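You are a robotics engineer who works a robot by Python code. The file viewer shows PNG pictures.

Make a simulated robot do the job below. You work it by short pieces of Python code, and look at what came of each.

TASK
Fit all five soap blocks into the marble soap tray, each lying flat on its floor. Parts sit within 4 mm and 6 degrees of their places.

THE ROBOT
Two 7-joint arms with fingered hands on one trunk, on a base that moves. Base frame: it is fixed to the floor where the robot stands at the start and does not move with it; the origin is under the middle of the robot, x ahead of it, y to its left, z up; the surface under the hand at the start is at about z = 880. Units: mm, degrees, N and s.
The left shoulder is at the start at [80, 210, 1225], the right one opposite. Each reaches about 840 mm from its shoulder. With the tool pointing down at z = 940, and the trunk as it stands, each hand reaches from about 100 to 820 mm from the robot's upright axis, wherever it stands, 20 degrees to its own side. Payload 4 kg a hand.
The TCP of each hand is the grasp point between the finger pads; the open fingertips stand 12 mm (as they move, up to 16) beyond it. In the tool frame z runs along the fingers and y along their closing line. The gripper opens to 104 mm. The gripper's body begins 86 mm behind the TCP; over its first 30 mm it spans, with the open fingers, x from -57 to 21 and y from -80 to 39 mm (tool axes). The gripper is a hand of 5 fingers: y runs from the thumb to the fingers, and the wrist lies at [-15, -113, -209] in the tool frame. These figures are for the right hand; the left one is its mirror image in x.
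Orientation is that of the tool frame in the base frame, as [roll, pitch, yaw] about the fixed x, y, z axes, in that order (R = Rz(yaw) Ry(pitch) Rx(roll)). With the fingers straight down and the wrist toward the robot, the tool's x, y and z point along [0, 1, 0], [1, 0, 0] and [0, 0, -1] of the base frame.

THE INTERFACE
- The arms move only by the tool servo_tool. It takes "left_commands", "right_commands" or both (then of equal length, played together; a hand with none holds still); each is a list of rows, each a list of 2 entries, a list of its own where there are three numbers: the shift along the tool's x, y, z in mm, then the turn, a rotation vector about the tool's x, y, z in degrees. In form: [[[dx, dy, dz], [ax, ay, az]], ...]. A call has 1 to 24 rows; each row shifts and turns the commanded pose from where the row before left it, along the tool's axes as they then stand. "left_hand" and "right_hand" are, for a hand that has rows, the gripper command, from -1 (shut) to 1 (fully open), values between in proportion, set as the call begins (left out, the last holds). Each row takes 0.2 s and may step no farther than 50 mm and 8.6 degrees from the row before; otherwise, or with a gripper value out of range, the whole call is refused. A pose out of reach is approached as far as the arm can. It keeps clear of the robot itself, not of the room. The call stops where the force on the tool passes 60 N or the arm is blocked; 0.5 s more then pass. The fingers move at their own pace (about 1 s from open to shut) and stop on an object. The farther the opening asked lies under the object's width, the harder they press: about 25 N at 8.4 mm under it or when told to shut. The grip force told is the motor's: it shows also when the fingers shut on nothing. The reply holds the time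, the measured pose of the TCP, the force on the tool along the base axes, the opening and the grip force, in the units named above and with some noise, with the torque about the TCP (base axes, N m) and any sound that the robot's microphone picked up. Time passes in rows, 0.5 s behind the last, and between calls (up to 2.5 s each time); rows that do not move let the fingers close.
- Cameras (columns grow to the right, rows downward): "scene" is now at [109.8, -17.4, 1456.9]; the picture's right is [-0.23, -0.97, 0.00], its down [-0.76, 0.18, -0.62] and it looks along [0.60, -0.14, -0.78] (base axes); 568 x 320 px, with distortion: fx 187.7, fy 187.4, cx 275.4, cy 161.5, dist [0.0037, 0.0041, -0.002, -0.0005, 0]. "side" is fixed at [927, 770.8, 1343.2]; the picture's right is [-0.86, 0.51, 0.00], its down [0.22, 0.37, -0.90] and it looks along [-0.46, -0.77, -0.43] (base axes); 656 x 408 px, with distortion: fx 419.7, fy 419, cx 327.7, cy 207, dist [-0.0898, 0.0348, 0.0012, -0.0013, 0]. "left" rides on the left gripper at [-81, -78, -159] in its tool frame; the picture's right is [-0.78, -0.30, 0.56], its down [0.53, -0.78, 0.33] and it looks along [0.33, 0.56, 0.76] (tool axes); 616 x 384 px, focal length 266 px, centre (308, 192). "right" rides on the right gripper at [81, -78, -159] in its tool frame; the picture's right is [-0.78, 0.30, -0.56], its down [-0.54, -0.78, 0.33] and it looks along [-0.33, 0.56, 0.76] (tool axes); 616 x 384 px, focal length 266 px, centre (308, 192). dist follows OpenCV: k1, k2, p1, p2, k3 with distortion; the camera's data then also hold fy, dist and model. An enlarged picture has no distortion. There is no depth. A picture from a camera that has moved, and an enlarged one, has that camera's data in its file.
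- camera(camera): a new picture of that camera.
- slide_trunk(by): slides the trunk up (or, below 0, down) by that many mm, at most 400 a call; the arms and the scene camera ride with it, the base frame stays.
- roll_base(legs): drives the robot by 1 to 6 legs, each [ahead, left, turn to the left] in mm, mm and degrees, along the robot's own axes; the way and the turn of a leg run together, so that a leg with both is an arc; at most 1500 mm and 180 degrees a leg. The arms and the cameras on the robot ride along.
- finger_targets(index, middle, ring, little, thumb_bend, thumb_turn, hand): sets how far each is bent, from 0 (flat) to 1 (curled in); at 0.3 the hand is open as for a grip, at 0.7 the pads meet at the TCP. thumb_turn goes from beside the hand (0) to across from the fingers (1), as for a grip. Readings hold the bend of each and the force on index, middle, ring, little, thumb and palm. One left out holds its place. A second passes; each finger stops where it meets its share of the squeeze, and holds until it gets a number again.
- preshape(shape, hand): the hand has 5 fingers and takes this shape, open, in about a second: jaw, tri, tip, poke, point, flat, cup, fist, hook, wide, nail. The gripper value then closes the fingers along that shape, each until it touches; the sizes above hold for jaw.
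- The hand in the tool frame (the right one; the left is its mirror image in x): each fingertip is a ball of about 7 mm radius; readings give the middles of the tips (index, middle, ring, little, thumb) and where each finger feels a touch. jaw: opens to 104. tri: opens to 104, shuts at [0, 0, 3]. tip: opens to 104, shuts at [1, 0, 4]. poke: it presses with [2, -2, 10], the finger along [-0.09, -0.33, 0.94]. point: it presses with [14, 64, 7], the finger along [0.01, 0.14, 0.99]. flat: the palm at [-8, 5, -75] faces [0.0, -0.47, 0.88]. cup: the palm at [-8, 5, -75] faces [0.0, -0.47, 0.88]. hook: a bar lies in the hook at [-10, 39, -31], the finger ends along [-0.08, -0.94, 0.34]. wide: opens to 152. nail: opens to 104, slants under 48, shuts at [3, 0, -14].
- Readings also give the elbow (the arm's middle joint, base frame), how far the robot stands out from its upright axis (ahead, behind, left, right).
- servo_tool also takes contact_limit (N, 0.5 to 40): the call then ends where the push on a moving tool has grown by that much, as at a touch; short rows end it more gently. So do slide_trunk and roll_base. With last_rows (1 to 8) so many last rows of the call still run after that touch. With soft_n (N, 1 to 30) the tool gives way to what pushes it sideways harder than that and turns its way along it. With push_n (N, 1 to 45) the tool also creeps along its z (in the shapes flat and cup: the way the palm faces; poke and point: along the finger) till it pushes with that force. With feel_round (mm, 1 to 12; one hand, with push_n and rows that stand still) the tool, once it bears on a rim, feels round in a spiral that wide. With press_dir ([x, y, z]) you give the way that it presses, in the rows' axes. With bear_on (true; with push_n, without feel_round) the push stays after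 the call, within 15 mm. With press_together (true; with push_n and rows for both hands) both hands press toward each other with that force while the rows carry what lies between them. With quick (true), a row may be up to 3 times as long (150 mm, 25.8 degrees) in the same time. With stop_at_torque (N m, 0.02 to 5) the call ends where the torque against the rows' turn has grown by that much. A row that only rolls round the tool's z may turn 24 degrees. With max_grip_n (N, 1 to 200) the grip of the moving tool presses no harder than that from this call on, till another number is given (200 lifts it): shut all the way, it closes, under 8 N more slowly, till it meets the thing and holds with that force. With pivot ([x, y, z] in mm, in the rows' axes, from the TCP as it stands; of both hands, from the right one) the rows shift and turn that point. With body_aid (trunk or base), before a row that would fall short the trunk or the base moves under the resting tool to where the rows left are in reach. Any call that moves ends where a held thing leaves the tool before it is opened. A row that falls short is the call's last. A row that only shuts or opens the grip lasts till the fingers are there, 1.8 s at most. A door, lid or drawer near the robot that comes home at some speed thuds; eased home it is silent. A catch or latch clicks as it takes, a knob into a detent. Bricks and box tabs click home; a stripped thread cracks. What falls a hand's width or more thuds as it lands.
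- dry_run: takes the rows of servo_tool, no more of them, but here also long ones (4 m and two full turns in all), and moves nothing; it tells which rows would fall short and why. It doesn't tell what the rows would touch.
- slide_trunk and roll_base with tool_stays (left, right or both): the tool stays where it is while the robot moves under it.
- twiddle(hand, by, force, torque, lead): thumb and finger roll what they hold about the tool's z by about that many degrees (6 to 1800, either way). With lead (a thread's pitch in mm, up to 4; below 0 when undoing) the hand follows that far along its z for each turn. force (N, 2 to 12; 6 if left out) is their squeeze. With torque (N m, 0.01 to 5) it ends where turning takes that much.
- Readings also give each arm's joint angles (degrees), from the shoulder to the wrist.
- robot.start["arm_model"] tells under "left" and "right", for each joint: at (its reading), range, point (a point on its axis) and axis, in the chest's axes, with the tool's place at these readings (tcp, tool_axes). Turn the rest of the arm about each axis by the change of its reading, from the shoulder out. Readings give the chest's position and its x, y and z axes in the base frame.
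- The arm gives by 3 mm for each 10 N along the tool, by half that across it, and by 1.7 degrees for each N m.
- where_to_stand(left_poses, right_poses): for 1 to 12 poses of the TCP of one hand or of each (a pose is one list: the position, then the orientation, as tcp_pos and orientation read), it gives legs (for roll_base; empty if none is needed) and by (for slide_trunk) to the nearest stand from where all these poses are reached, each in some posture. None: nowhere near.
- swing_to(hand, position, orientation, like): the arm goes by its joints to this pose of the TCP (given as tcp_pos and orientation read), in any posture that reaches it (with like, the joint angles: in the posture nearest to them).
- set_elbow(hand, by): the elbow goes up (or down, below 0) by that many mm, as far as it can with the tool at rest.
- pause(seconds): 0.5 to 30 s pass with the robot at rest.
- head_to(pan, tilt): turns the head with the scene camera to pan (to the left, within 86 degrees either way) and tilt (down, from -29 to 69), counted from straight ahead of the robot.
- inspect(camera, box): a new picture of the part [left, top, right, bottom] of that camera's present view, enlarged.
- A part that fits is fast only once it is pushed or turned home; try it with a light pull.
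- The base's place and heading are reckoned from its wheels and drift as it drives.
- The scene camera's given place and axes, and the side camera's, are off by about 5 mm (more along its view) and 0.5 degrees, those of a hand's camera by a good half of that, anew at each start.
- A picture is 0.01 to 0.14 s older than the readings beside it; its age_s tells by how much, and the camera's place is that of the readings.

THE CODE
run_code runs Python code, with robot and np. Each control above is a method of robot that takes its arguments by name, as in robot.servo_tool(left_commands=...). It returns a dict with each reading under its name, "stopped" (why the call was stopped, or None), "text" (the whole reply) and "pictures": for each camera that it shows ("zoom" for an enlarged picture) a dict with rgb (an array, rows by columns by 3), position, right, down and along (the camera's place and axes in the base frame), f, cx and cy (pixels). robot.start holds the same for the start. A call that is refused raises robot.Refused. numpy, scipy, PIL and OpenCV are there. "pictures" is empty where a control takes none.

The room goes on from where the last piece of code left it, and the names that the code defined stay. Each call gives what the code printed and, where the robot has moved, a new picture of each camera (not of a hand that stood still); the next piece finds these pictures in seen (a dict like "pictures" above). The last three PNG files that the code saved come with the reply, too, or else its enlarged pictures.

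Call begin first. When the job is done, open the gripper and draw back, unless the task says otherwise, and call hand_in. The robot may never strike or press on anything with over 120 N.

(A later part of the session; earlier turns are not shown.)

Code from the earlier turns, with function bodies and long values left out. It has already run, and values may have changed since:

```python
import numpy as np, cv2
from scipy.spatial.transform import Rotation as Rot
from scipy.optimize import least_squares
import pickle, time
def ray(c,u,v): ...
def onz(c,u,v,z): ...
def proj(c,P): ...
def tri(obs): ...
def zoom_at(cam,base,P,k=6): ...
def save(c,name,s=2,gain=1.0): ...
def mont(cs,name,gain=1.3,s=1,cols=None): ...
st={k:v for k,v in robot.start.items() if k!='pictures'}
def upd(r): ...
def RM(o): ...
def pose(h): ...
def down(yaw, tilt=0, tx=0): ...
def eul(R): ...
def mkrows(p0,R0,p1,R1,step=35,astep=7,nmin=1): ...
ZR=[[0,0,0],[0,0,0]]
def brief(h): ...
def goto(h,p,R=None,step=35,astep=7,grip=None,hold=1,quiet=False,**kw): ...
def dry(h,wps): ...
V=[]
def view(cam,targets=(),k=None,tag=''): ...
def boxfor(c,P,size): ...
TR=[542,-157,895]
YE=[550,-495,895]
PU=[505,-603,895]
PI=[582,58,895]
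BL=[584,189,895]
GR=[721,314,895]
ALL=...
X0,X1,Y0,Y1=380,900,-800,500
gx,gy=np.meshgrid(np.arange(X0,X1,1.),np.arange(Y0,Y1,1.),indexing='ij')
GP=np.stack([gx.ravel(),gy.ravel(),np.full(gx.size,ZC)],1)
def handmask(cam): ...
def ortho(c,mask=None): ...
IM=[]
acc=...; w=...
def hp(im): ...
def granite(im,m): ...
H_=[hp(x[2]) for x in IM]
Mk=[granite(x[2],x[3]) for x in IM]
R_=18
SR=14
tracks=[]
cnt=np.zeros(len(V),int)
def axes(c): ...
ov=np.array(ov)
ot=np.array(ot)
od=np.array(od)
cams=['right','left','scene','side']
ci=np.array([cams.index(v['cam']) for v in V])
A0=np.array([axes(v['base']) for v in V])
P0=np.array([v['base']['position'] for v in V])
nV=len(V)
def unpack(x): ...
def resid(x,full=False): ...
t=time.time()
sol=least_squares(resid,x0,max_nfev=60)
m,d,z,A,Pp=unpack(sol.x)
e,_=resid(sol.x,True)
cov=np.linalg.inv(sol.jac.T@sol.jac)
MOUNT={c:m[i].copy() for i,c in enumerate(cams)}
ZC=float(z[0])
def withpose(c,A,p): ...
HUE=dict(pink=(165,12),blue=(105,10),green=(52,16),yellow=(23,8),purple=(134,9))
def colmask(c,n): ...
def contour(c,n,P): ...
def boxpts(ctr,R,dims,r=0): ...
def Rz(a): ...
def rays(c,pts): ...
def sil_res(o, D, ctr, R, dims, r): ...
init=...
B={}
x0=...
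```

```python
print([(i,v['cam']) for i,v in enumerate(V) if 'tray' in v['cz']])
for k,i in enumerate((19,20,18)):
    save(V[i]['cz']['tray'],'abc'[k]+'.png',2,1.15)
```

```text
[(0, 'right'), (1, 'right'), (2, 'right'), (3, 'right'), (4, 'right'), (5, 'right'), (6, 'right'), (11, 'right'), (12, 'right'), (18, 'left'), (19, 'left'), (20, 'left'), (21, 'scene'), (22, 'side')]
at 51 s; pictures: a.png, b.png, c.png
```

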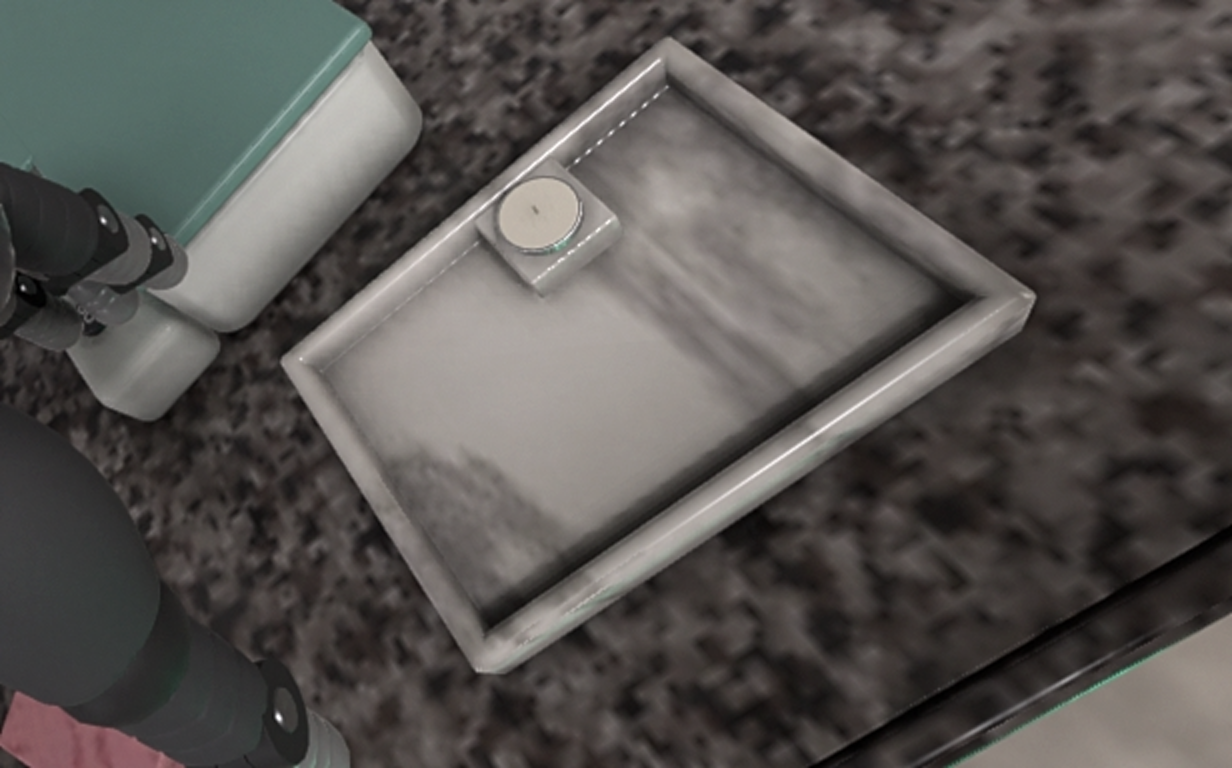

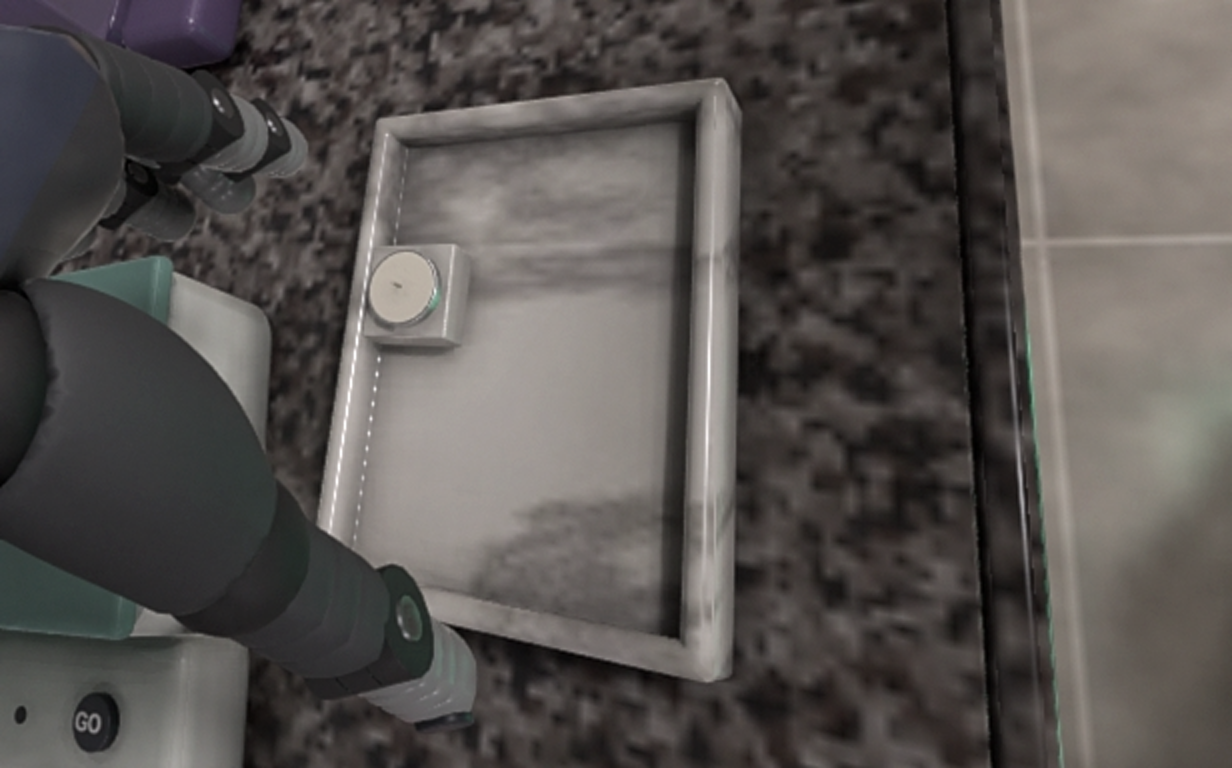

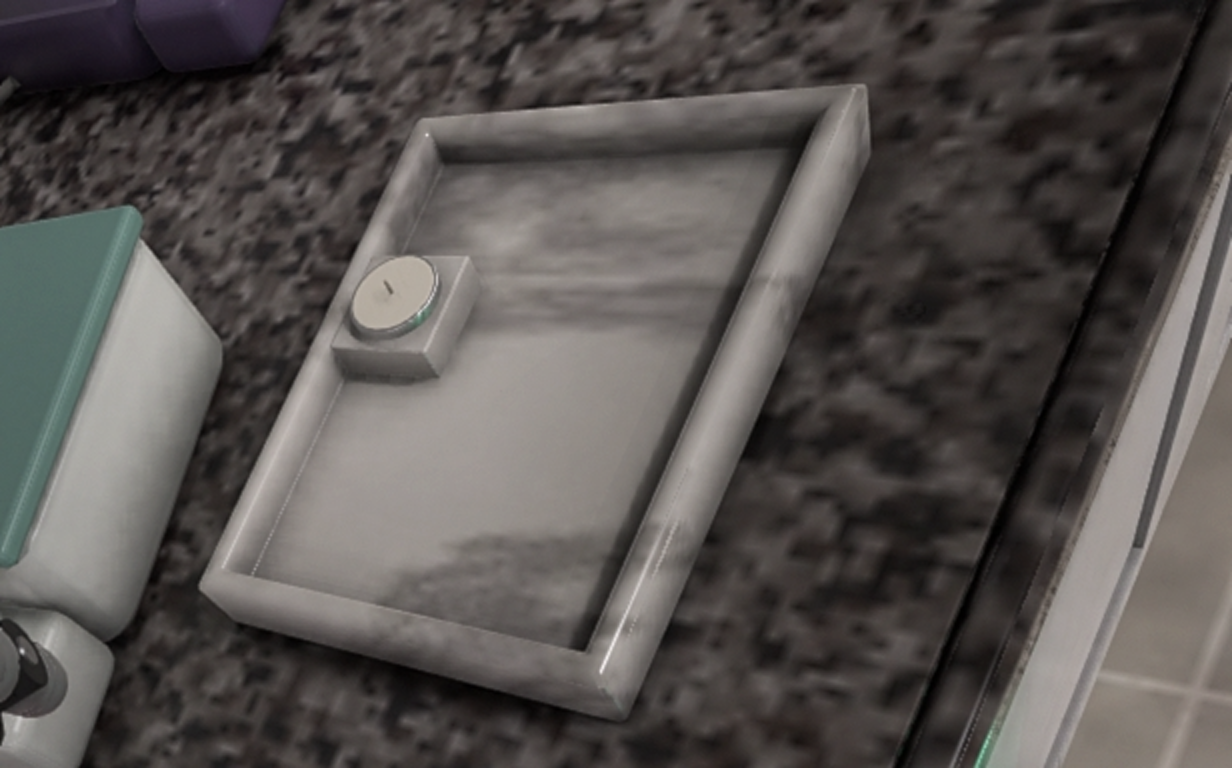

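```python
def edge_pts(c,ctr,R,dims,r,search=4,n=200,mask=None,sign=1):
    # model-guided outline points: bright inside, dark outside
    u=np.random.RandomState(0).randn(60,3);u/=np.linalg.norm(u,axis=1)[:,None]
    Pn=(boxpts(ctr,R,dims,r)[:,None]+r*u[None]).reshape(-1,3)
    q=proj(c,Pn); hull=cv2.convexHull(q.astype(np.float32))[:,0].astype(float)
    g=cv2.GaussianBlur(c['rgb'].astype(np.float32).mean(2),(0,0),0.7)
    sc=c['f']/((np.array(ctr)-c['position'])@c['along'])
    out=[];H,W=g.shape
    for a,b in zip(hull,np.roll(hull,-1,0)):
        L=np.linalg.norm(b-a)
        if L<15: continue
        nn=np.array([(b-a)[1],-(b-a)[0]])/L
        if nn@(a-hull.mean(0))<0: nn=-nn
        for t in np.arange(6,L-6,4):
            p=a+(b-a)*t/L
            if not(8<p[0]<W-8 and 8<p[1]<H-8): continue
            ss=np.arange(-search*sc,search*sc,0.25)
            Q=(p+nn*ss[:,None]).astype(np.float32)
            pr=cv2.remap(g,Q[None,:,0],Q[None,:,1],cv2.INTER_LINEAR,borderMode=cv2.BORDER_REPLICATE)[0]
            gr=pr[:-4]-pr[4:]; sm=(ss[:-4]+ss[4:])/2
            k=gr.argmax()
            if gr[k]<10: continue
            wg=np.clip(gr-0.6*gr[k],0,None)*(np.abs(sm-sm[k])<2)
            out.append(p+nn*(wg@sm/wg.sum()))
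    return np.array(out)
def fit_tray(cs,x,fix=False,its=(6,3,1.5)):
    x=np.array(x,float)
    for srch in its:
        obs=[]
        for c in cs:
            p=edge_pts(c,[x[0],x[1],ZC+x[5]/2],Rz(x[2]),x[3:6],x[6],srch)
            if len(p)>10: obs.append((c,rays(c,p)))
        def f(y):
            xx=np.r_[y,x[3:]] if fix else y
            return np.concatenate([sil_res(c['position'],D,[xx[0],xx[1],ZC+xx[5]/2],Rz(xx[2]),xx[3:6],xx[6]) for c,D in obs])
        s=least_squares(f,x[:3] if fix else x,loss='cauchy',f_scale=.3)
        x=np.r_[s.x,x[3:]] if fix else s.x
    return x,np.median(np.abs(s.fun))
tv=[0,1,5,6,11,12,18,19,20,21,22]
xt,e=fit_tray([V[i]['cz']['tray'] for i in tv],[542,-157,-11.3,126,171,27,2]);print(xt,e)
def T2W(a,b,z=0):  # a: away from robot, b: to the left; from the tray's middle
    return np.array([xt[0],xt[1],0])+Rz(xt[2])@np.array([a,b,z])
def tortho(c,z,s=5,A_=72,B_=96):
    a,b=np.meshgrid(np.arange(A_,-A_,-1/s),np.arange(B_,-B_,-1/s),indexing='ij')
    P=np.array([xt[0],xt[1],0])+np.stack([a.ravel(),b.ravel(),np.full(a.size,z)],1)@Rz(xt[2]).T
    q=proj(c,P).astype(np.float32).reshape(a.shape+(2,))
    return cv2.remap(c['rgb'],q[...,0],q[...,1],cv2.INTER_CUBIC)
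# floor height from the marble pattern
for zf in np.arange(881,892,1.):
    ims=[tortho(V[i]['cz']['tray'],zf,2,40,65).astype(np.float32).mean(2)[70:,:] for i in (1,5,18,19,20,21)]
    ims=[cv2.GaussianBlur(i,(0,0),1.5)-cv2.GaussianBlur(i,(0,0),8) for i in ims]
    print(zf,np.corrcoef([i.ravel() for i in ims]).mean().round(3))
```

```text
[ 543.46 -153.72  -11.54  126.26  170.33   23.77    1.17] 0.18710246151751386
881.0 0.51
882.0 0.544
883.0 0.59
884.0 0.648
885.0 0.716
886.0 0.791
887.0 0.864
888.0 0.927
889.0 0.97
890.0 0.984
891.0 0.968
at 51 s; pictures: none, as the robot has not moved
```

```python
ZF=890.
def draw_line(im,a0,b0,a1,b1,s=5,A_=72,B_=96,col=(255,0,0)):
    cv2.line(im,(int(round((B_-b0)*s*16)),int(round((A_-a0)*s*16))),(int(round((B_-b1)*s*16)),int(round((A_-a1)*s*16))),col,1,cv2.LINE_AA,4)
ims=[]
for i in (19,20,18,21,22,1):
    im=np.clip(tortho(V[i]['cz']['tray'],ZF)*1.25,0,255).astype(np.uint8)
    for a in (-55,55):
        for b in range(-77,77,11): draw_line(im,a,b,a,b+3)
    for b in (-77,77):
        for a in range(-55,55,11): draw_line(im,a,b,a+3,b)
    for b in (0,-33):
        for a in range(22,55,11): draw_line(im,a,b,a+3,b)
    for b in range(-33,0,11): draw_line(im,22,b,22,b+3)
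    ims.append(im)
mont(ims[:2],'a.png',1);mont(ims[2:4],'b.png',1);mont(ims[4:],'c.png',1)
```

```text
at 51 s; pictures: a.png, b.png, c.png
```

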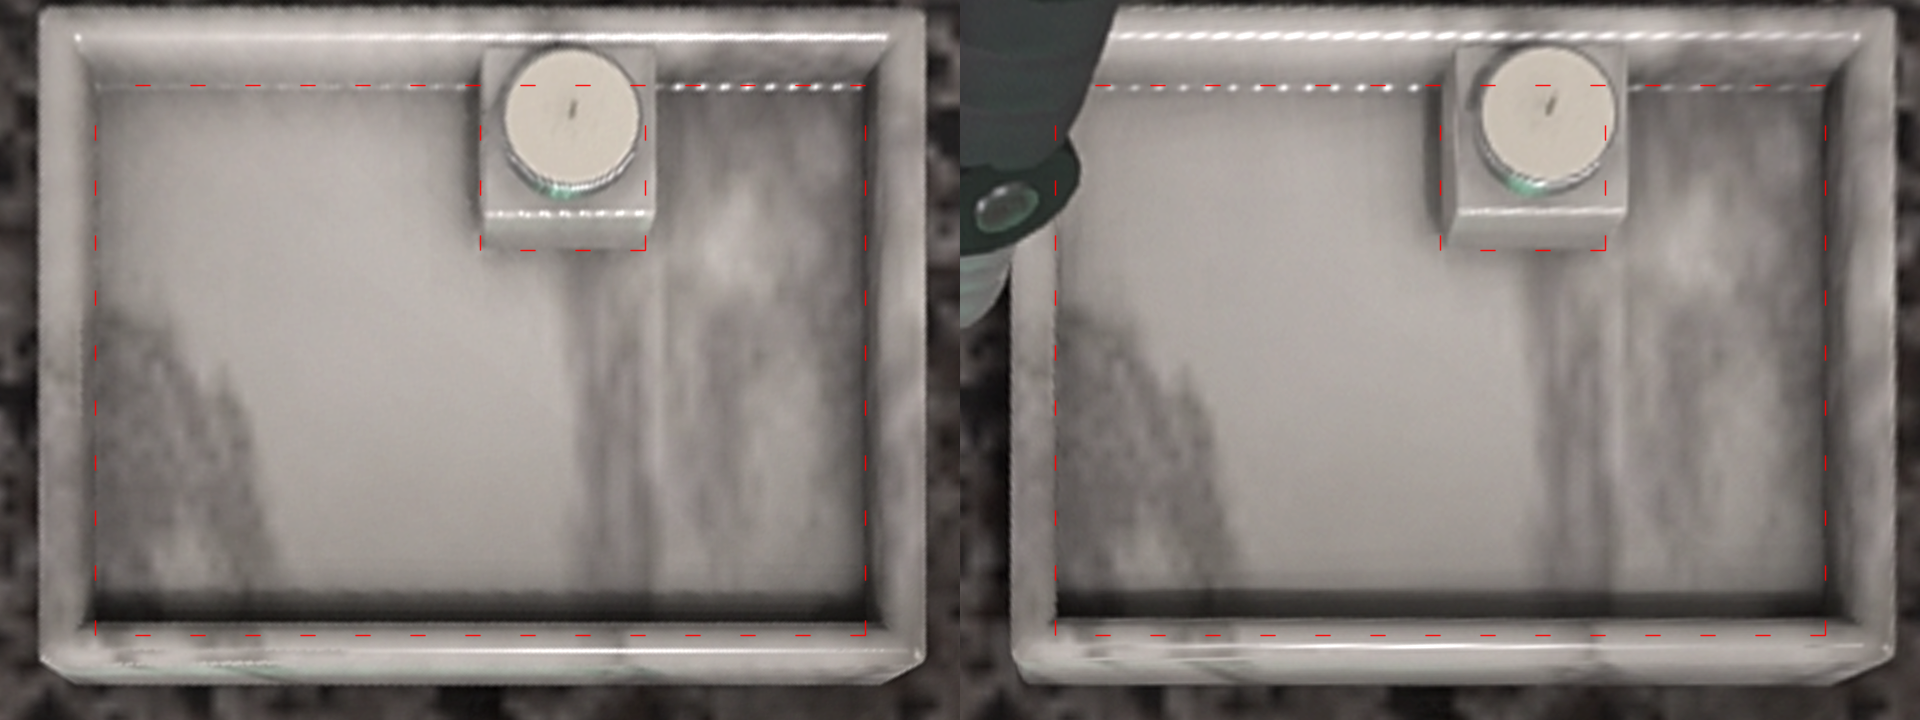

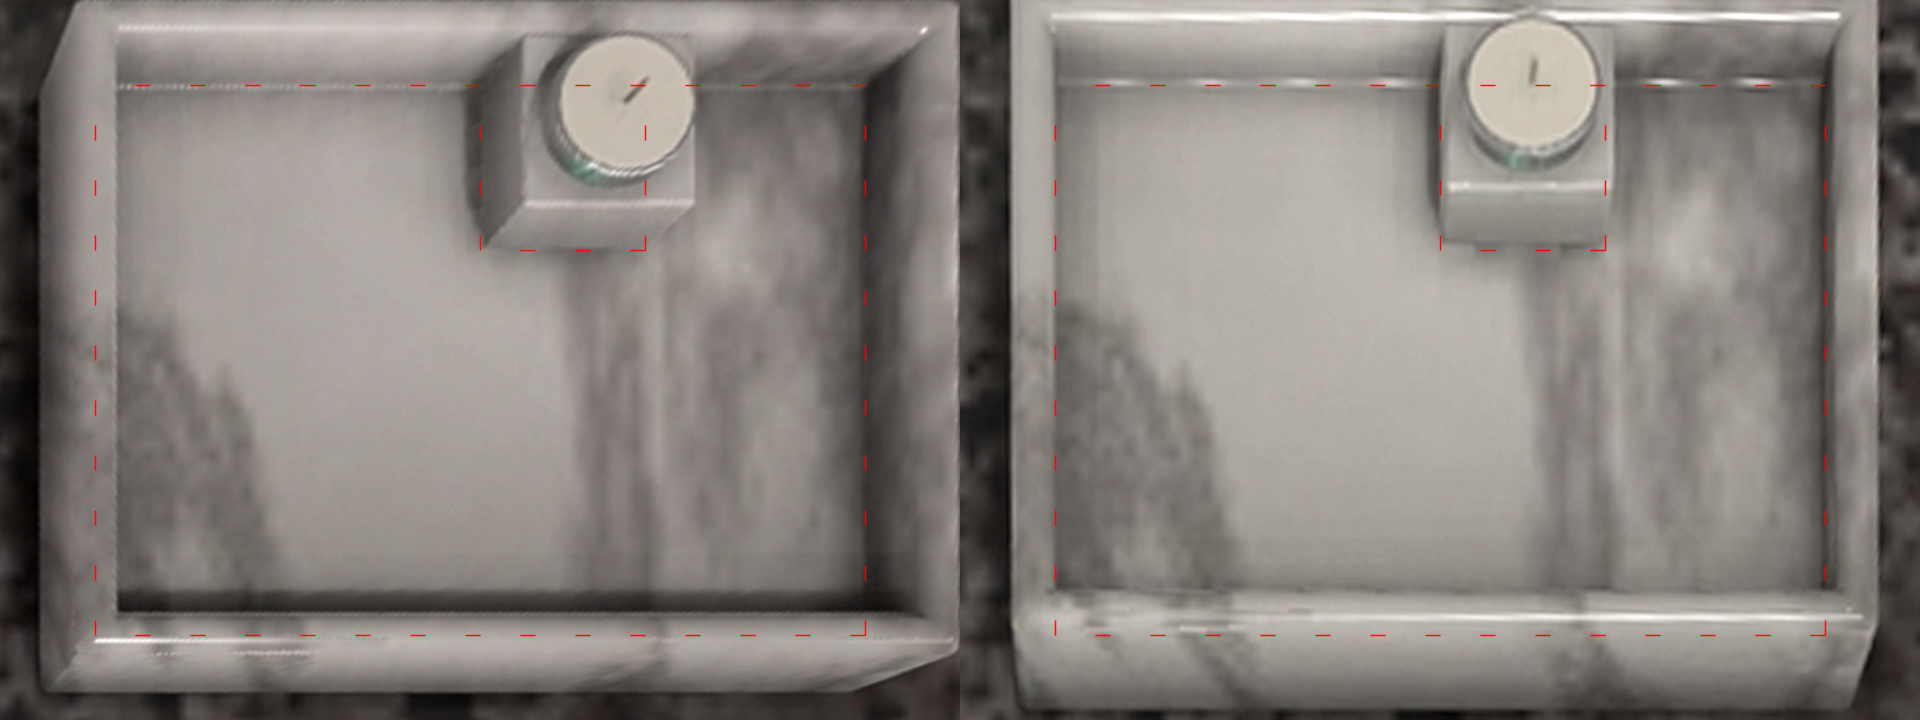

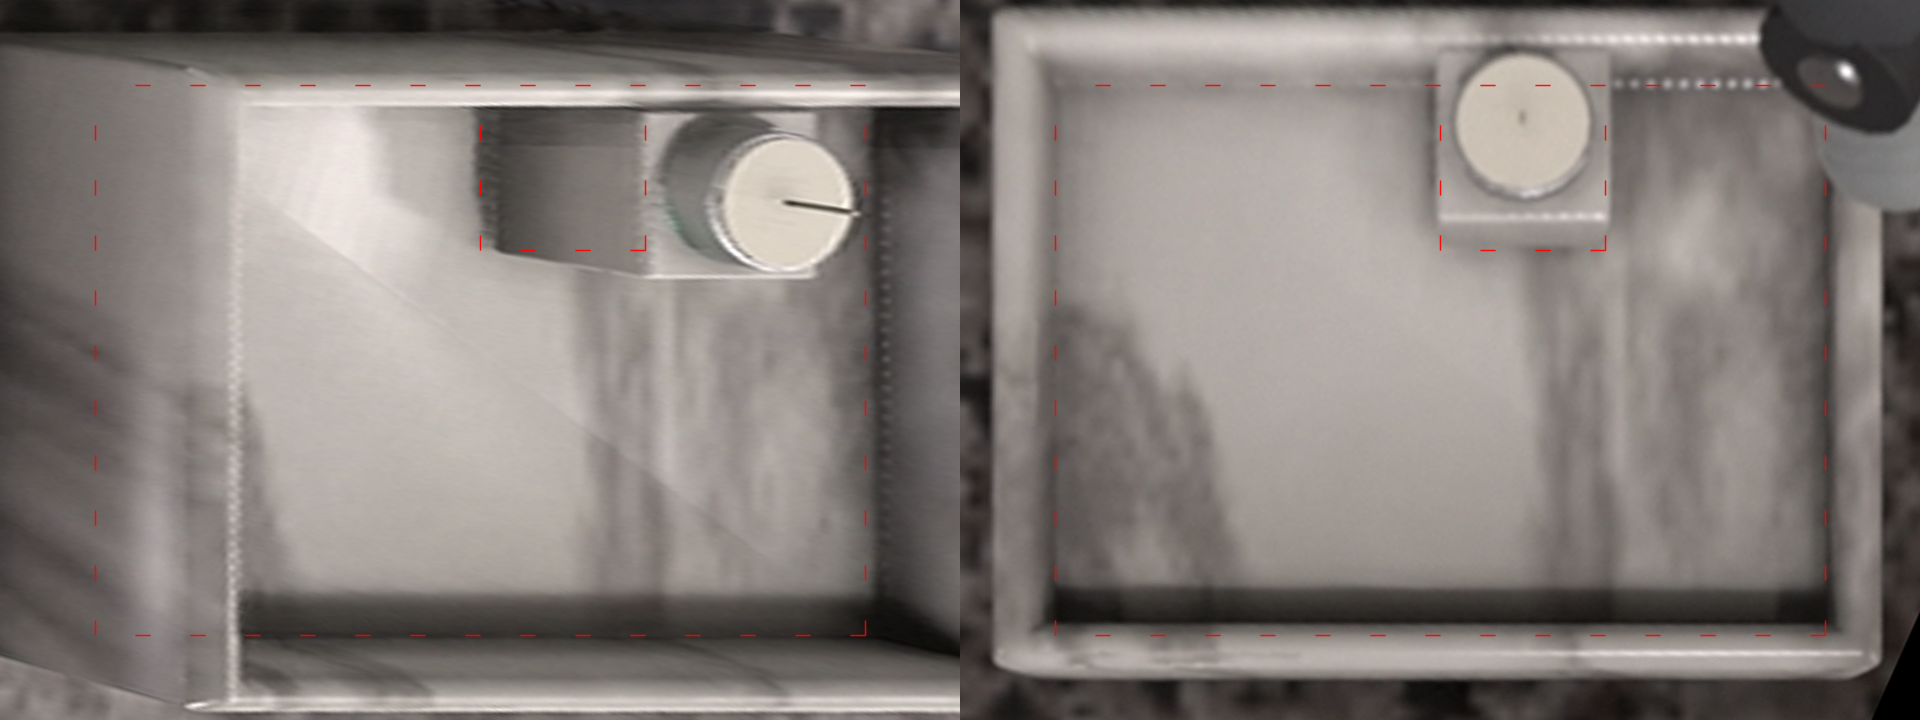

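```python
pcs=dict(pink=(7,4),blue=(7,3),green=(9,3),yellow=(5,4),purple=(7,5))
G=np.zeros((10,14),int);G[0:3,7:10]=1
sols=[]
def rec(G,left,pl):
    if not left: sols.append(pl);return
    v,u=np.argwhere(G==0)[0]
    for n in left:
        for w,h in (pcs[n],pcs[n][::-1]):
            if u+w<=14 and v+h<=10 and not G[v:v+h,u:u+w].any():
                G2=G.copy();G2[v:v+h,u:u+w]=1;rec(G2,[k for k in left if k!=n],pl+[(n,int(u),int(v),w,h)])
rec(G,list(pcs),[]);print(sols)
for sh in ('tri','jaw'):
    upd(robot.preshape(shape=sh,hand='left'))
    print(sh,st['left_gripper_width'],st['left_fingertips'])
    for g in (0.2,-0.2,-0.4):
        upd(robot.servo_tool(left_commands=[ZR]*4,left_hand=g))
        print(g,st['left_gripper_width'],st['left_fingertips'],st['left_tcp_pos'],st['left_orientation'])
    c=robot.camera(camera='side')['pictures']['side']
    save(zoom_at('side',c,np.array(st['left_tcp_pos'])+[0,0,30],3.5),sh+'.png',1,1.5)
    save(robot.camera(camera='left')['pictures']['left'],sh+'2.png',1,1.3)
```

```text
[[('blue', 0, 0, 7, 3), ('pink', 10, 0, 4, 7), ('purple', 0, 3, 5, 7), ('yellow', 5, 3, 5, 4), ('green', 5, 7, 9, 3)]]
tri 102.3 [[-8.8, 57.2, 2.6], [9.1, 59.5, 4.3], [25.2, -7.1, -53.3], [35.8, -9.1, -56.7], [0.0, -60.4, 1.6]]
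0.2 61.9 [[-8.8, 37.8, 4.1], [9.4, 38.5, 4.8], [25.0, -6.6, -54.9], [36.7, -7.5, -62.5], [-0.3, -38.8, 2.3]] [439.8, 382.9, 1059.6] [179.8, -0.2, 89.6]
-0.2 40.5 [[-9.4, 28.1, 3.3], [9.2, 28.1, 3.9], [25.0, -6.6, -54.9], [36.1, -7.6, -62.2], [0.2, -29.7, 2.0]] [439.8, 382.9, 1059.6] [179.8, -0.2, 89.6]
-0.4 30.4 [[-8.5, 21.8, 4.0], [9.1, 23.0, 3.8], [24.6, -7.7, -56.4], [37.0, -7.7, -62.3], [-0.1, -23.2, 2.6]] [439.8, 382.9, 1059.6] [179.8, -0.2, 89.6]
jaw 104.0 [[-5.6, 57.9, 3.1], [10.8, 58.5, 5.0], [27.4, 51.4, 1.4], [42.8, 48.3, -14.9], [0.2, -59.1, 2.0]]
0.2 61.8 [[-6.1, 38.0, 3.9], [10.8, 38.1, 4.3], [28.1, 40.0, 1.3], [42.8, 41.9, -12.0], [0.4, -38.8, 3.2]] [439.8, 382.9, 1059.6] [179.8, -0.2, 89.6]
-0.2 41.9 [[-6.7, 27.0, 4.7], [10.8, 28.7, 4.0], [27.9, 28.2, 1.2], [42.4, 29.5, -11.9], [0.5, -29.2, 3.1]] [439.8, 382.9, 1059.6] [179.8, -0.2, 89.6]
-0.4 30.3 [[-6.9, 22.1, 4.5], [11.1, 23.3, 4.6], [26.7, 22.1, 1.1], [41.8, 24.5, -11.6], [0.0, -23.3, 2.6]] [439.8, 382.9, 1059.6] [179.8, -0.2, 89.6]
at 62 s; pictures: scene, left, side, tri2.png, jaw.png, jaw2.png
```

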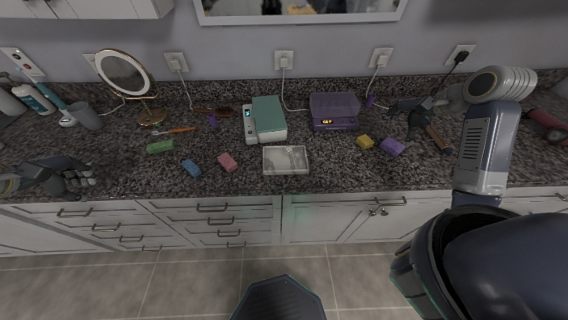

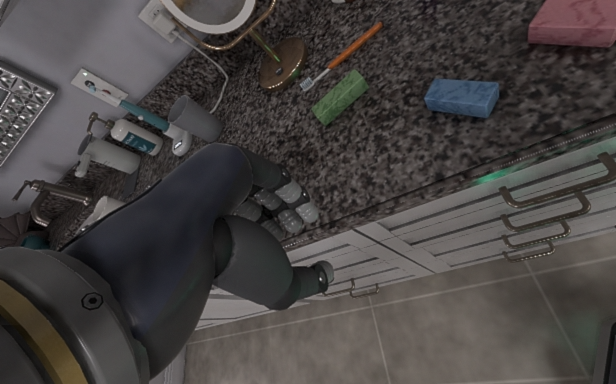

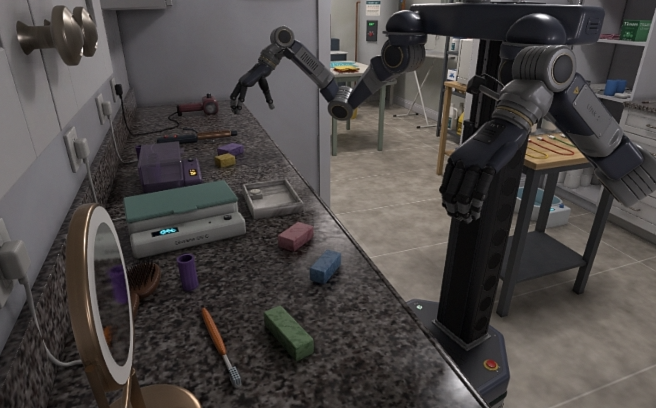

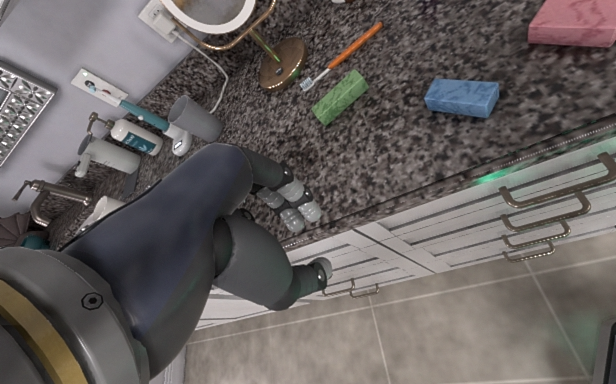

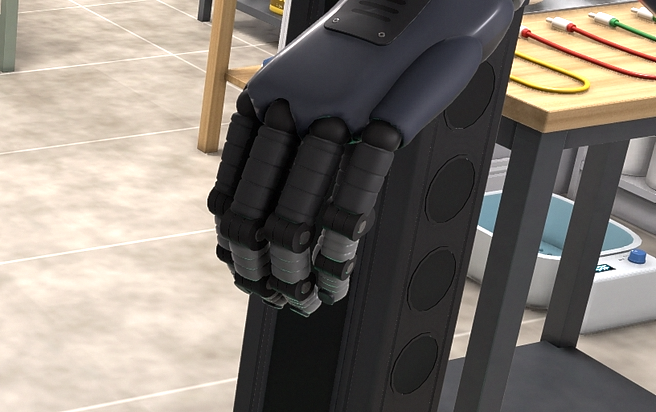

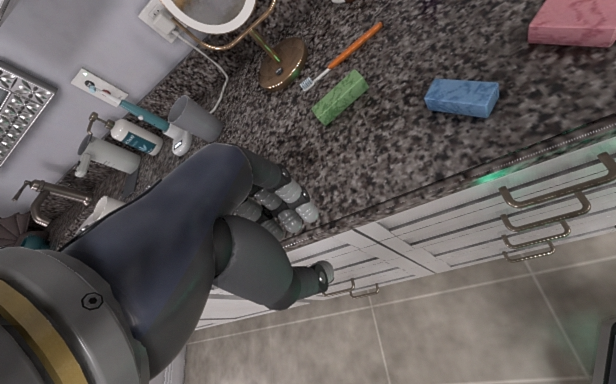

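```python
cmd={h:pose(h) for h in('left','right')}
def mv(h,p,R=None,step=30,astep=6,grip=None,hold=2,quiet=False,**kw):
    # moves relative to the tracked commanded pose
    p0,R0=cmd[h]
    if R is None: R=R0
    p=np.array(p,float)
    rows=mkrows(p0,R0,p,R,step,astep)+[ZR]*hold
    while rows:
        a={h+'_commands':rows[:24]}; rows=rows[24:]
        if grip is not None: a[h+'_hand']=grip
        r=upd(robot.servo_tool(**a,**kw))
        if r['stopped']: break
    cmd[h]=pose(h) if r['stopped'] else (p,R)
    if not quiet or r['stopped']: brief(h)
    return r
def gval(w): return float(np.clip(w/52-1,-1,1))
upd(robot.preshape(shape='tri',hand='left'))
mv('left',[600,300,960],down(60),grip=gval(44))
mv('left',[600,300,903],hold=4)
print(st['left_fingertips'])
r=mv('left',[600,300,885],step=1,contact_limit=2.0)
print(r['text'])
p,R=pose('left'); print(p+np.array(st['left_fingertips'])@R.T)
```

```text
left pos [602.4, 300.6, 959.3] ori [180.0, 0.3, 60.3] F [-1.0, -0.3, 0.7] w 44.2 gf 0.0 stop None
left pos [602.1, 298.9, 902.9] ori [180.0, 0.1, 60.2] F [-0.6, -0.4, -0.1] w 44.2 gf 0.1 stop None
[[-8.7, 29.4, 4.2], [9.4, 28.9, 3.9], [24.9, -7.2, -56.4], [36.2, -7.7, -60.7], [0.5, -30.0, 3.7]]
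left pos [600.7, 298.7, 892.0] ori [180.0, 0.1, 60.2] F [0.4, -0.9, 0.1] w 44.2 gf 0.0 stop stopped in row 13 (left hand): the force on the tool changed by as much as was asked; the commanded pose now lies on the row's line, as far along as the tool got
time_s: 69.3
left_tcp_pos: [600.7, 298.7, 892.0]
left_orientation: [180.0, 0.1, 60.2]
left_force: [0.4, -0.9, 0.1]
left_moment: [-0.01, 0.0, 0.0]
left_gripper_width: 44.2
left_grip_force: 0.0
left_shape: tri
left_bend: [0.53, 0.53, 0.95, 0.96, 0.54, 1.0]
left_finger forces: [0.0, 0.0, 0.1, 0.0, 0.0, 0.0]
left_fingertips: [[-8.7, 29.4, 4.2], [9.4, 28.9, 3.9], [24.9, -7.2, -56.4], [36.2, -7.7, -60.7], [0.5, -30.0, 3.7]]
left_joint angles: [52.5, 56.5, -65.2, 68.9, 65.5, -63.5, -26.2]
left_elbow: [215.8, 418.8, 1048.6]
right_tcp_pos: [448.0, -482.2, 1053.5]
right_orientation: [-179.8, 0.3, 90.3]
right_force: [0.3, 0.8, 0.5]
right_moment: [0.0, 0.01, 0.02]
right_gripper_width: 104.1
right_grip_force: 0.2
right_shape: jaw
right_bend: [0.3, 0.3, 0.3, 0.3, 0.3, 0.97]
right_finger forces: [0.1, 0.0, 0.0, 0.0, 0.0, 0.0]
right_fingertips: [[5.6, 58.1, 2.7], [-11.9, 59.2, 4.5], [-27.7, 58.8, 0.3], [-42.4, 57.5, -19.3], [0.0, -59.0, 2.2]]
right_joint angles: [73.8, 56.1, -35.8, 93.1, 54.1, -99.0, -13.7]
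right_elbow: [133.8, -444.4, 1042.2]
left joints allow a turn about the tool's z of: [60.0, -160.0]
trunk travel left (down, up): [-599.0, 241.0]
robot x, y, heading: [1.2, -1.8, -0.1]
stands out: [666.0, 270.0, 486.0, 544.0]
chest position: [3.0, -0.7, 1224.7]
chest axes: [[1.0, 0.0, -0.0024], [0.0, 1.0, 0.0003], [0.0024, -0.0003, 1.0]]
head pan, tilt: [-13.4, 51.6]
stopped in row 13 (left hand): the force on the tool changed by as much as was asked; the commanded pose now lies on the row's line, as far along as the tool got
[[621.88 276.53 887.82]
 [630.45 292.49 888.08]
 [606.88 323.97 948.36]
 [612.06 334.03 952.64]
 [574.91 314.04 888.3 ]]
at 69 s; pictures: scene, left, side
```

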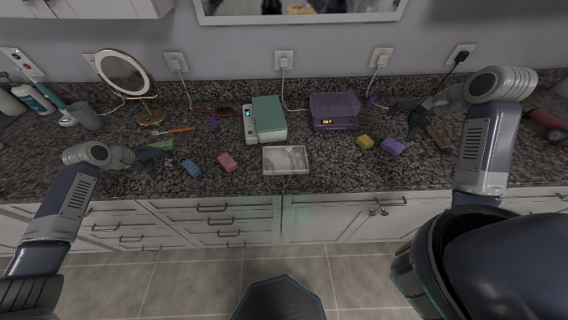

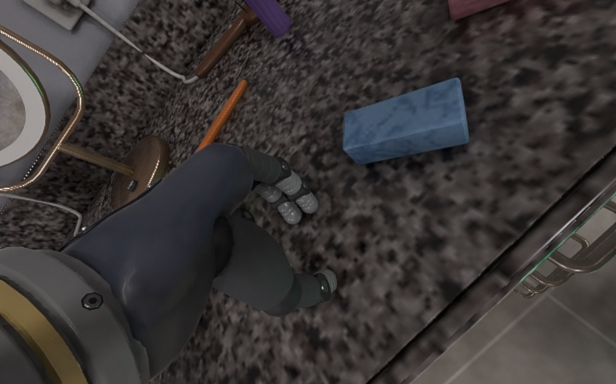

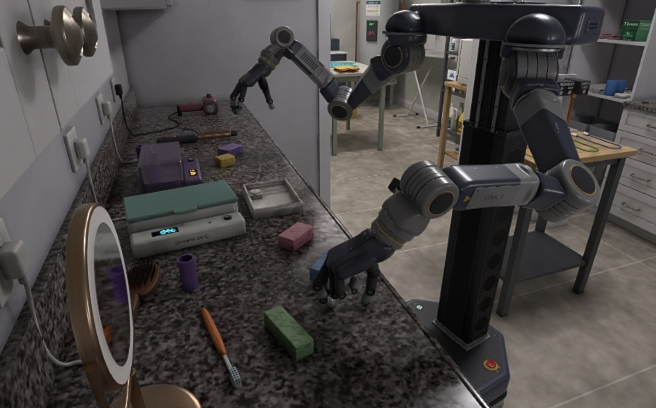

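```python
for i in range(6):
    p,R=cmd['left']
    r=mv('left',p+[0,0,-0.6],hold=4,quiet=True)
    print(cmd['left'][0],st['left_tcp_pos'],st['left_force'],st['left_finger forces'],[t[2] for t in st['left_fingertips']])
    if abs(st['left_force'][2])>3.5: break
p,R=cmd['left']; mv('left',p+[0,0,60])
```

```text
[600.7 298.7 891.4] [602.1, 298.8, 891.7] [-0.7, 0.2, 0.7] [0.1, 0.0, 0.0, 0.0, 0.6, 0.0] [4.2, 3.9, -56.4, -60.7, 3.7]
[600.7 298.7 890.8] [602.0, 297.2, 892.2] [0.8, 0.1, 2.1] [1.0, 0.3, 0.1, 0.0, 1.2, 0.0] [3.1, 3.1, -60.5, -67.3, 1.5]
[600.7 298.7 890.2] [601.9, 297.0, 892.5] [-0.6, 0.1, 4.5] [0.1, 1.6, 0.1, 0.0, 2.8, 0.1] [3.5, 4.6, -55.9, -62.7, 2.6]
left pos [601.1, 297.2, 951.2] ori [179.9, 0.1, 60.3] F [-0.2, 0.0, 1.2] w 44.1 gf 0.1 stop None
at 74 s; pictures: scene, left, side
```

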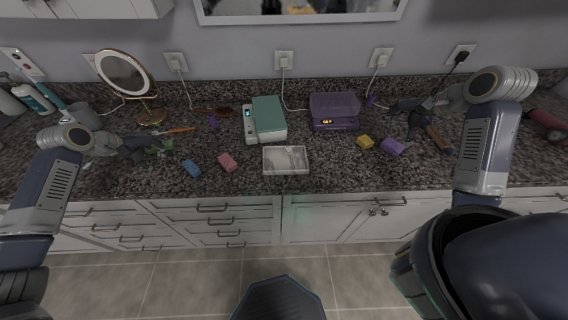

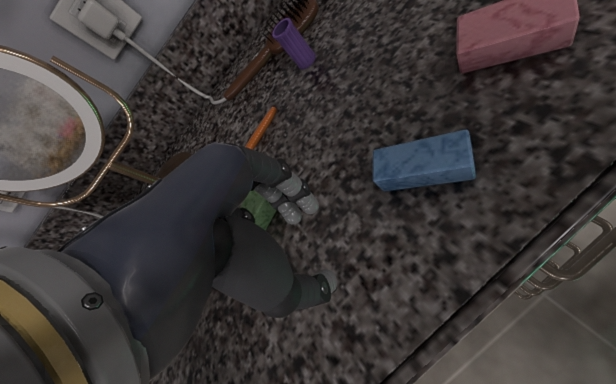

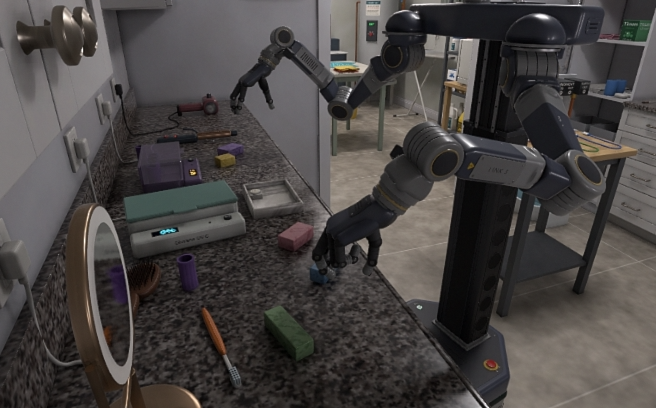

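```python
GP[:,2]=ZC
def resmap(c):
    q=proj(c,GP).reshape(gx.shape+(2,))
    a=np.gradient(q,axis=0);b=np.gradient(q,axis=1)
    E=(a*a).sum(2);G_=(b*b).sum(2);F=(a*b).sum(2)
    return np.sqrt(np.clip((E+G_)/2-np.sqrt(((E-G_)/2)**2+F*F),0,None))
acc=np.zeros(gx.shape);wsum=np.zeros(gx.shape)
for i,v in enumerate(V):
    lst=[(v['cb'],handmask(v['cam']))] if v['cam'] in('left','right') else [(c,None) for c in v['cz'].values()]
    for c,mk in lst:
        im,m_=ortho(c,mk); ok=cv2.erode(granite(im,m_),np.ones((15,15)))
        w_=cv2.GaussianBlur(ok.astype(np.float32),(0,0),2)*ok*np.clip(resmap(c),0,1.3)**4
        h=hp(im); sd=np.sqrt(cv2.GaussianBlur(h*h,(0,0),15))+1
        acc+=w_*h/sd;wsum+=w_
MAP=(acc/np.maximum(wsum,1e-6)).astype(np.float32); MAPOK=(wsum>0.03).astype(np.uint8)
def mounted(cam,c):
    A=axes(c); m=MOUNT[cam]
    return withpose(c,A@Rot.from_rotvec(m[3:],degrees=True).as_matrix(),c['position']+A@m[:3])
def localize(cam,cs,verbose=False):
    # cs: pictures of one camera from one place; returns corrected axes and place
    c0=mounted(cam,cs[0]);A=axes(c0);p=c0['position'];Dd=[];Pw=[]
    for c in cs:
        mk=handmask(cam) if (cam in('left','right') and abs(c['f']-266)<1) else None
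        c=withpose(c,A,p); im,m_=ortho(c,mk); ok=granite(im,m_)*MAPOK*(resmap(c)>0.5); h=hp(im)
        R_=14;SR=7
        for a in range(R_+SR,gx.shape[0]-R_-SR,14):
            for b in range(R_+SR,gx.shape[1]-R_-SR,14):
                if not ok[a,b] or ok[a-R_:a+R_+1,b-R_:b+R_+1].min()==0: continue
                s=cv2.matchTemplate(MAP[a-R_-SR:a+R_+SR+1,b-R_-SR:b+R_+SR+1],h[a-R_:a+R_+1,b-R_:b+R_+1],cv2.TM_CCOEFF_NORMED)
                k=np.unravel_index(s.argmax(),s.shape)
                if s[k]<0.75 or min(k)==0 or max(k)==2*SR: continue
                da=0.5*(s[k[0]-1,k[1]]-s[k[0]+1,k[1]])/(s[k[0]-1,k[1]]-2*s[k]+s[k[0]+1,k[1]])
                db=0.5*(s[k[0],k[1]-1]-s[k[0],k[1]+1])/(s[k[0],k[1]-1]-2*s[k]+s[k[0],k[1]+1])
                P=np.array([gx[a,b],gy[a,b],ZC]); Dd.append(P-p); Pw.append(P[:2]+[k[0]-SR+da,k[1]-SR+db])
    if len(Dd)<4:
        print(cam,'not located'); return A,p
    Dd=np.array(Dd);Pw=np.array(Pw)
    def f(x,raw=False):
        D=Dd@Rot.from_rotvec(x[3:],degrees=True).as_matrix().T;o=p+x[:3]
        e=((o+D*((ZC-o[2])/D[:,2])[:,None])[:,:2]-Pw).ravel()
        if raw: return e
        e=e/0.2; e=np.sign(e)*np.sqrt(2*np.log1p(e*e/2))*0.5
        return np.r_[e,x/np.array([1,1,1,.2,.2,.2])]
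    s=least_squares(f,np.zeros(6))
    if verbose: print(cam,len(Dd),'corr',s.x,'res',np.median(np.abs(f(s.x,True))).round(2))
    return Rot.from_rotvec(s.x[3:],degrees=True).as_matrix()@A,p+s.x[:3]
def shot(cam,P,size,verbose=True):
    c=robot.camera(camera=cam)['pictures'][cam]
    cm=mounted(cam,c)
    z=robot.inspect(camera=cam,box=boxfor(cm,P,size))['pictures']['zoom']
    if cam in('left','right'): cs=[c]
    else: cs=[robot.inspect(camera=cam,box=boxfor(cm,[P[0],P[1],ZC],420))['pictures']['zoom']]
    A,p=localize(cam,cs,verbose)
    z=withpose(z,A,p); z['base']=withpose(c,A,p); z['cam']=cam; z['raw']=c
    return z
DIM=dict(pink=[76,43,28],blue=[76,32,28],green=[98,32,28],yellow=[54,43,28],purple=[76,54,28]);RR=2.6
def fit_block(n,cs,ctr,R,mode='flat',z0=None,verbose=True,prior=None):
    obs=[]
    for c in cs:
        pts=None
        for off in ([0,0,8],[.3,0,8],[-.3,0,8],[0,0,-8],[.4,0,-8],[-.4,0,-8]):
            pts=contour(c,n,np.array(ctr)+R@np.array([off[0]*DIM[n][0],0,off[2]]))
            if pts is not None and len(pts)>20: break
        if pts is not None and len(pts)>20: obs.append((c,rays(c,pts),pts))
    def get(x):
        if mode=='flat': return np.array([ctr[0]+x[0],ctr[1]+x[1],z0+14]),Rz(eul(R)[2]+x[2])
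        return np.array(ctr)+x[:3],Rot.from_rotvec(x[3:],degrees=True).as_matrix()@R
    def f(x):
        c_,R_=get(x); e=np.concatenate([sil_res(c['position'],D,c_,R_,DIM[n],RR) for c,D,_ in obs])
        return e
    x=np.zeros(3 if mode=='flat' else 6)
    for sc in (2,.7,.25):
        def g(x):
            e=f(x)/sc
            # points inside the outline may be edges of what hides the block
            r=np.where(e>0,np.sqrt(2*np.log1p(e*e/2)),-np.sqrt(1.5*e*e/(1.5+e*e)))
            return np.r_[r,x*0.1]
        x=least_squares(g,x,diff_step=None,x_scale=1.0).x
    c_,R_=get(x)
    if verbose: print(n,'ctr',c_,'rpy',eul(R_),[(c.get('cam'),int((np.abs(e)<.5).sum()),len(e),round(float(np.median(e[np.abs(e)<1])),2)) for c,e in [(c,sil_res(c['position'],D,c_,R_,DIM[n],RR)) for c,D,_ in obs] if (np.abs(e)<1).any()])
    return c_,R_
def overlay(c,boxes,gain=1.3):
    im=np.clip(c['rgb']*gain,0,255).astype(np.uint8).copy()
    for ctr,R,dims in boxes:
        q=proj(c,boxpts(ctr,R,dims))
        for i in range(8):
            for k in (1,2,4):
                if not i&k: cv2.line(im,tuple((q[i]*16).astype(int).tolist()),tuple((q[i|k]*16).astype(int).tolist()),(255,255,0),1,cv2.LINE_AA,4)
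    return im
t=time.time()
cs=[shot(c,[585,196,893],120) for c in('left','scene','side')]
for c in cs: fit_block('blue',[c],[585,196,893],Rz(33.7),z0=ZC)
cb,Rb=fit_block('blue',cs,[585,196,893],Rz(33.7),'free')
print(time.time()-t)
mont([overlay(c,[(cb,Rb,DIM['blue'])]) for c in cs],'a.png',1,cols=2)
```

```text
left 163 corr [-0.41 -0.34  0.68  0.11  0.04 -0.  ] res 0.05
scene 376 corr [-0.33  0.11  0.04  0.02  0.02 -0.01] res 0.05
side 288 corr [-0.05  0.11  0.45  0.02 -0.01 -0.01] res 0.04
blue ctr [585.44 196.51 893.05] rpy [ 0.    0.   33.69] [('left', 199, 200, -0.1)]
blue ctr [584.87 195.89 893.05] rpy [ 0.    0.   33.27] [('scene', 65, 68, -0.15)]
blue ctr [585.36 196.23 893.05] rpy [ 0.    0.   33.71] [('side', 54, 85, -0.03)]
blue ctr [585.45 196.32 892.78] rpy [-0.67 -0.54 33.85] [('left', 200, 200, -0.03), ('scene', 53, 68, -0.12), ('side', 55, 85, -0.06)]
10.799619913101196
at 74 s; pictures: a.png
```

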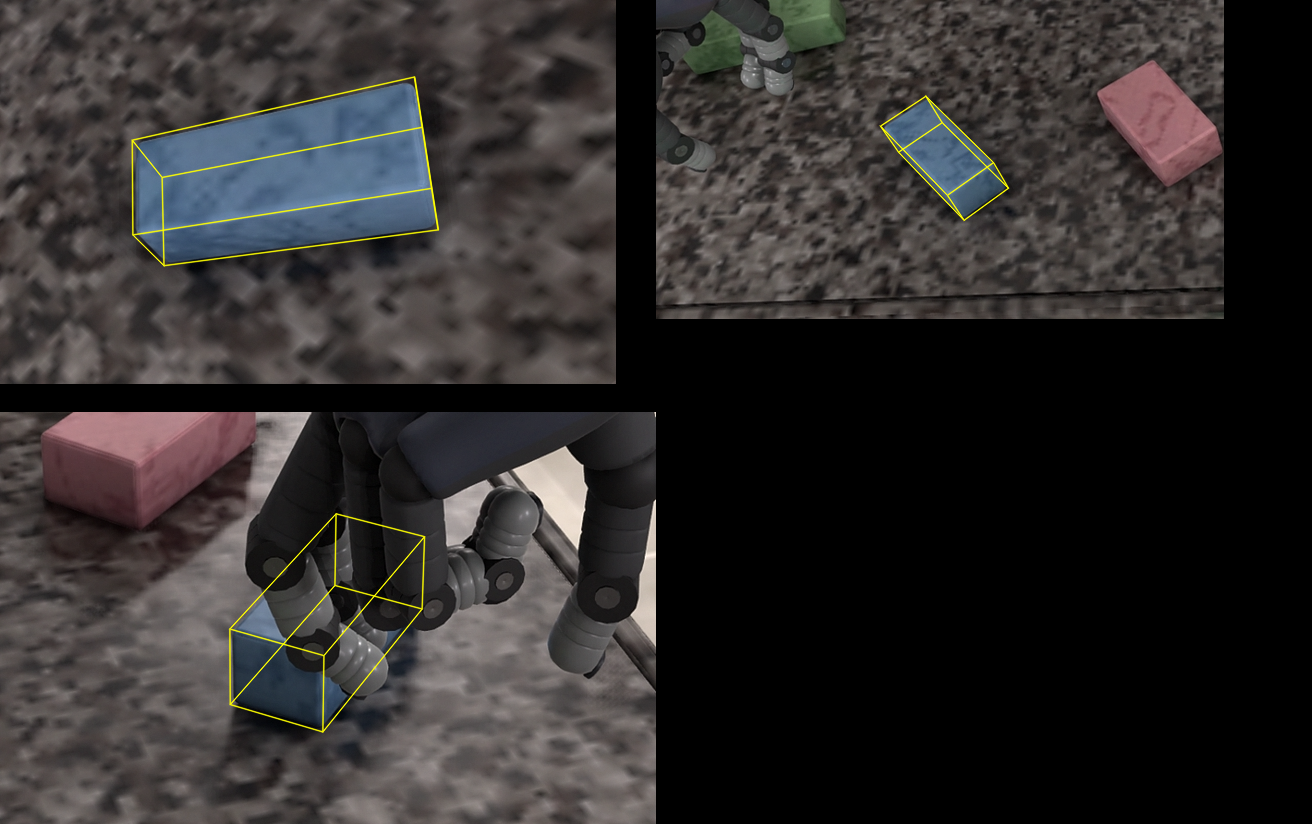

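```python
def W2T(P): return Rz(xt[2]).T@(np.array(P)-[xt[0],xt[1],0])
# lid corners of the UV box, read in views 19, 20, 18 (doubled pixels)
c19,c20,c18=[V[i]['cz']['tray'] for i in (19,20,18)]
P,e=tri([(c19,370/2,33/2),(c20,170/2,260/2),(c18,139/2,212/2)]);print(P,W2T(P),e)
P,e=tri([(c20,130/2,634/2),(c18,15/2,562/2)]);print(P,W2T(P),e)
SLOT=dict(blue=(38.5,38.5,90),pink=(16.5,-55,0),purple=(-16.5,49.5,0),green=(-38.5,-27.5,90),yellow=(0,-5.5,90))
th=xt[2]
def seq(h,wps):
    t=dry(h,wps); print(h,t.split('\n')[0] if t.startswith('every') else t)
seq('left',[([585,196,908],down(33.7)),([585,196,990],down(33.7)),(T2W(38.5,38.5,990),down(90+th)),(T2W(38.5,38.5,917),down(90+th))])
seq('left',[([581,63,908],down(27.6)),([581,63,990],down(27.6)),(T2W(16.5,-55,990),down(th)),(T2W(16.5,-55,917),down(th))])
seq('left',[([727,322,908],down(94.8)),([727,322,990],down(94.8)),(T2W(-38.5,-20,990),down(90+th)),(T2W(-38.5,-20,917),down(90+th))])
seq('right',[([504,-590,990],down(150)),([504,-590,990],down(206.5)),([504,-590,908],down(206.5)),([504,-590,990],down(206.5)),(T2W(-16.5,49.5,990),down(180+th)),(T2W(-16.5,49.5,917),down(180+th))])
seq('right',[([504,-590,990],down(116.5)),([504,-590,908],down(116.5)),([504,-590,990],down(116.5)),(T2W(-16.5,49.5,990),down(90+th)),(T2W(-16.5,49.5,917),down(90+th))])
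seq('right',[([554,-498,990],down(100.5)),([554,-498,908],down(100.5)),([554,-498,990],down(100.5)),(T2W(0,-5.5,990),down(180+th)),(T2W(0,-5.5,917),down(180+th))])
```

```text
[ 650.26 -191.65  945.52] [112.23 -15.79 945.52] [0.1, 0.7, 0.7]
[658.42 -71.23 943.95] [ 96.13 103.82 943.95] [0.2, 0.2]
left every row is in reach
left every row is in reach
left every row is in reach
right right hand would fall short: row 1, 2, 3, 4, 5 (row 1: joint 4 at its end (1 is at the shoulder); short by 10.0 mm and 4.0 degrees; another posture of the arm reaches the last pose; with body_aid the robot looks for a place from which the rows are in reach)
right fingertips at the last pose, as now bent (base frame): [[544.0, -44.0, 914.0], [561.0, -46.0, 913.0], [577.0, -50.0, 917.0], [591.0, -55.0, 936.0], [526.0, -160.0, 915.0]]
right every row is in reach
right every row is in reach
at 74 s; pictures: scene, side
```

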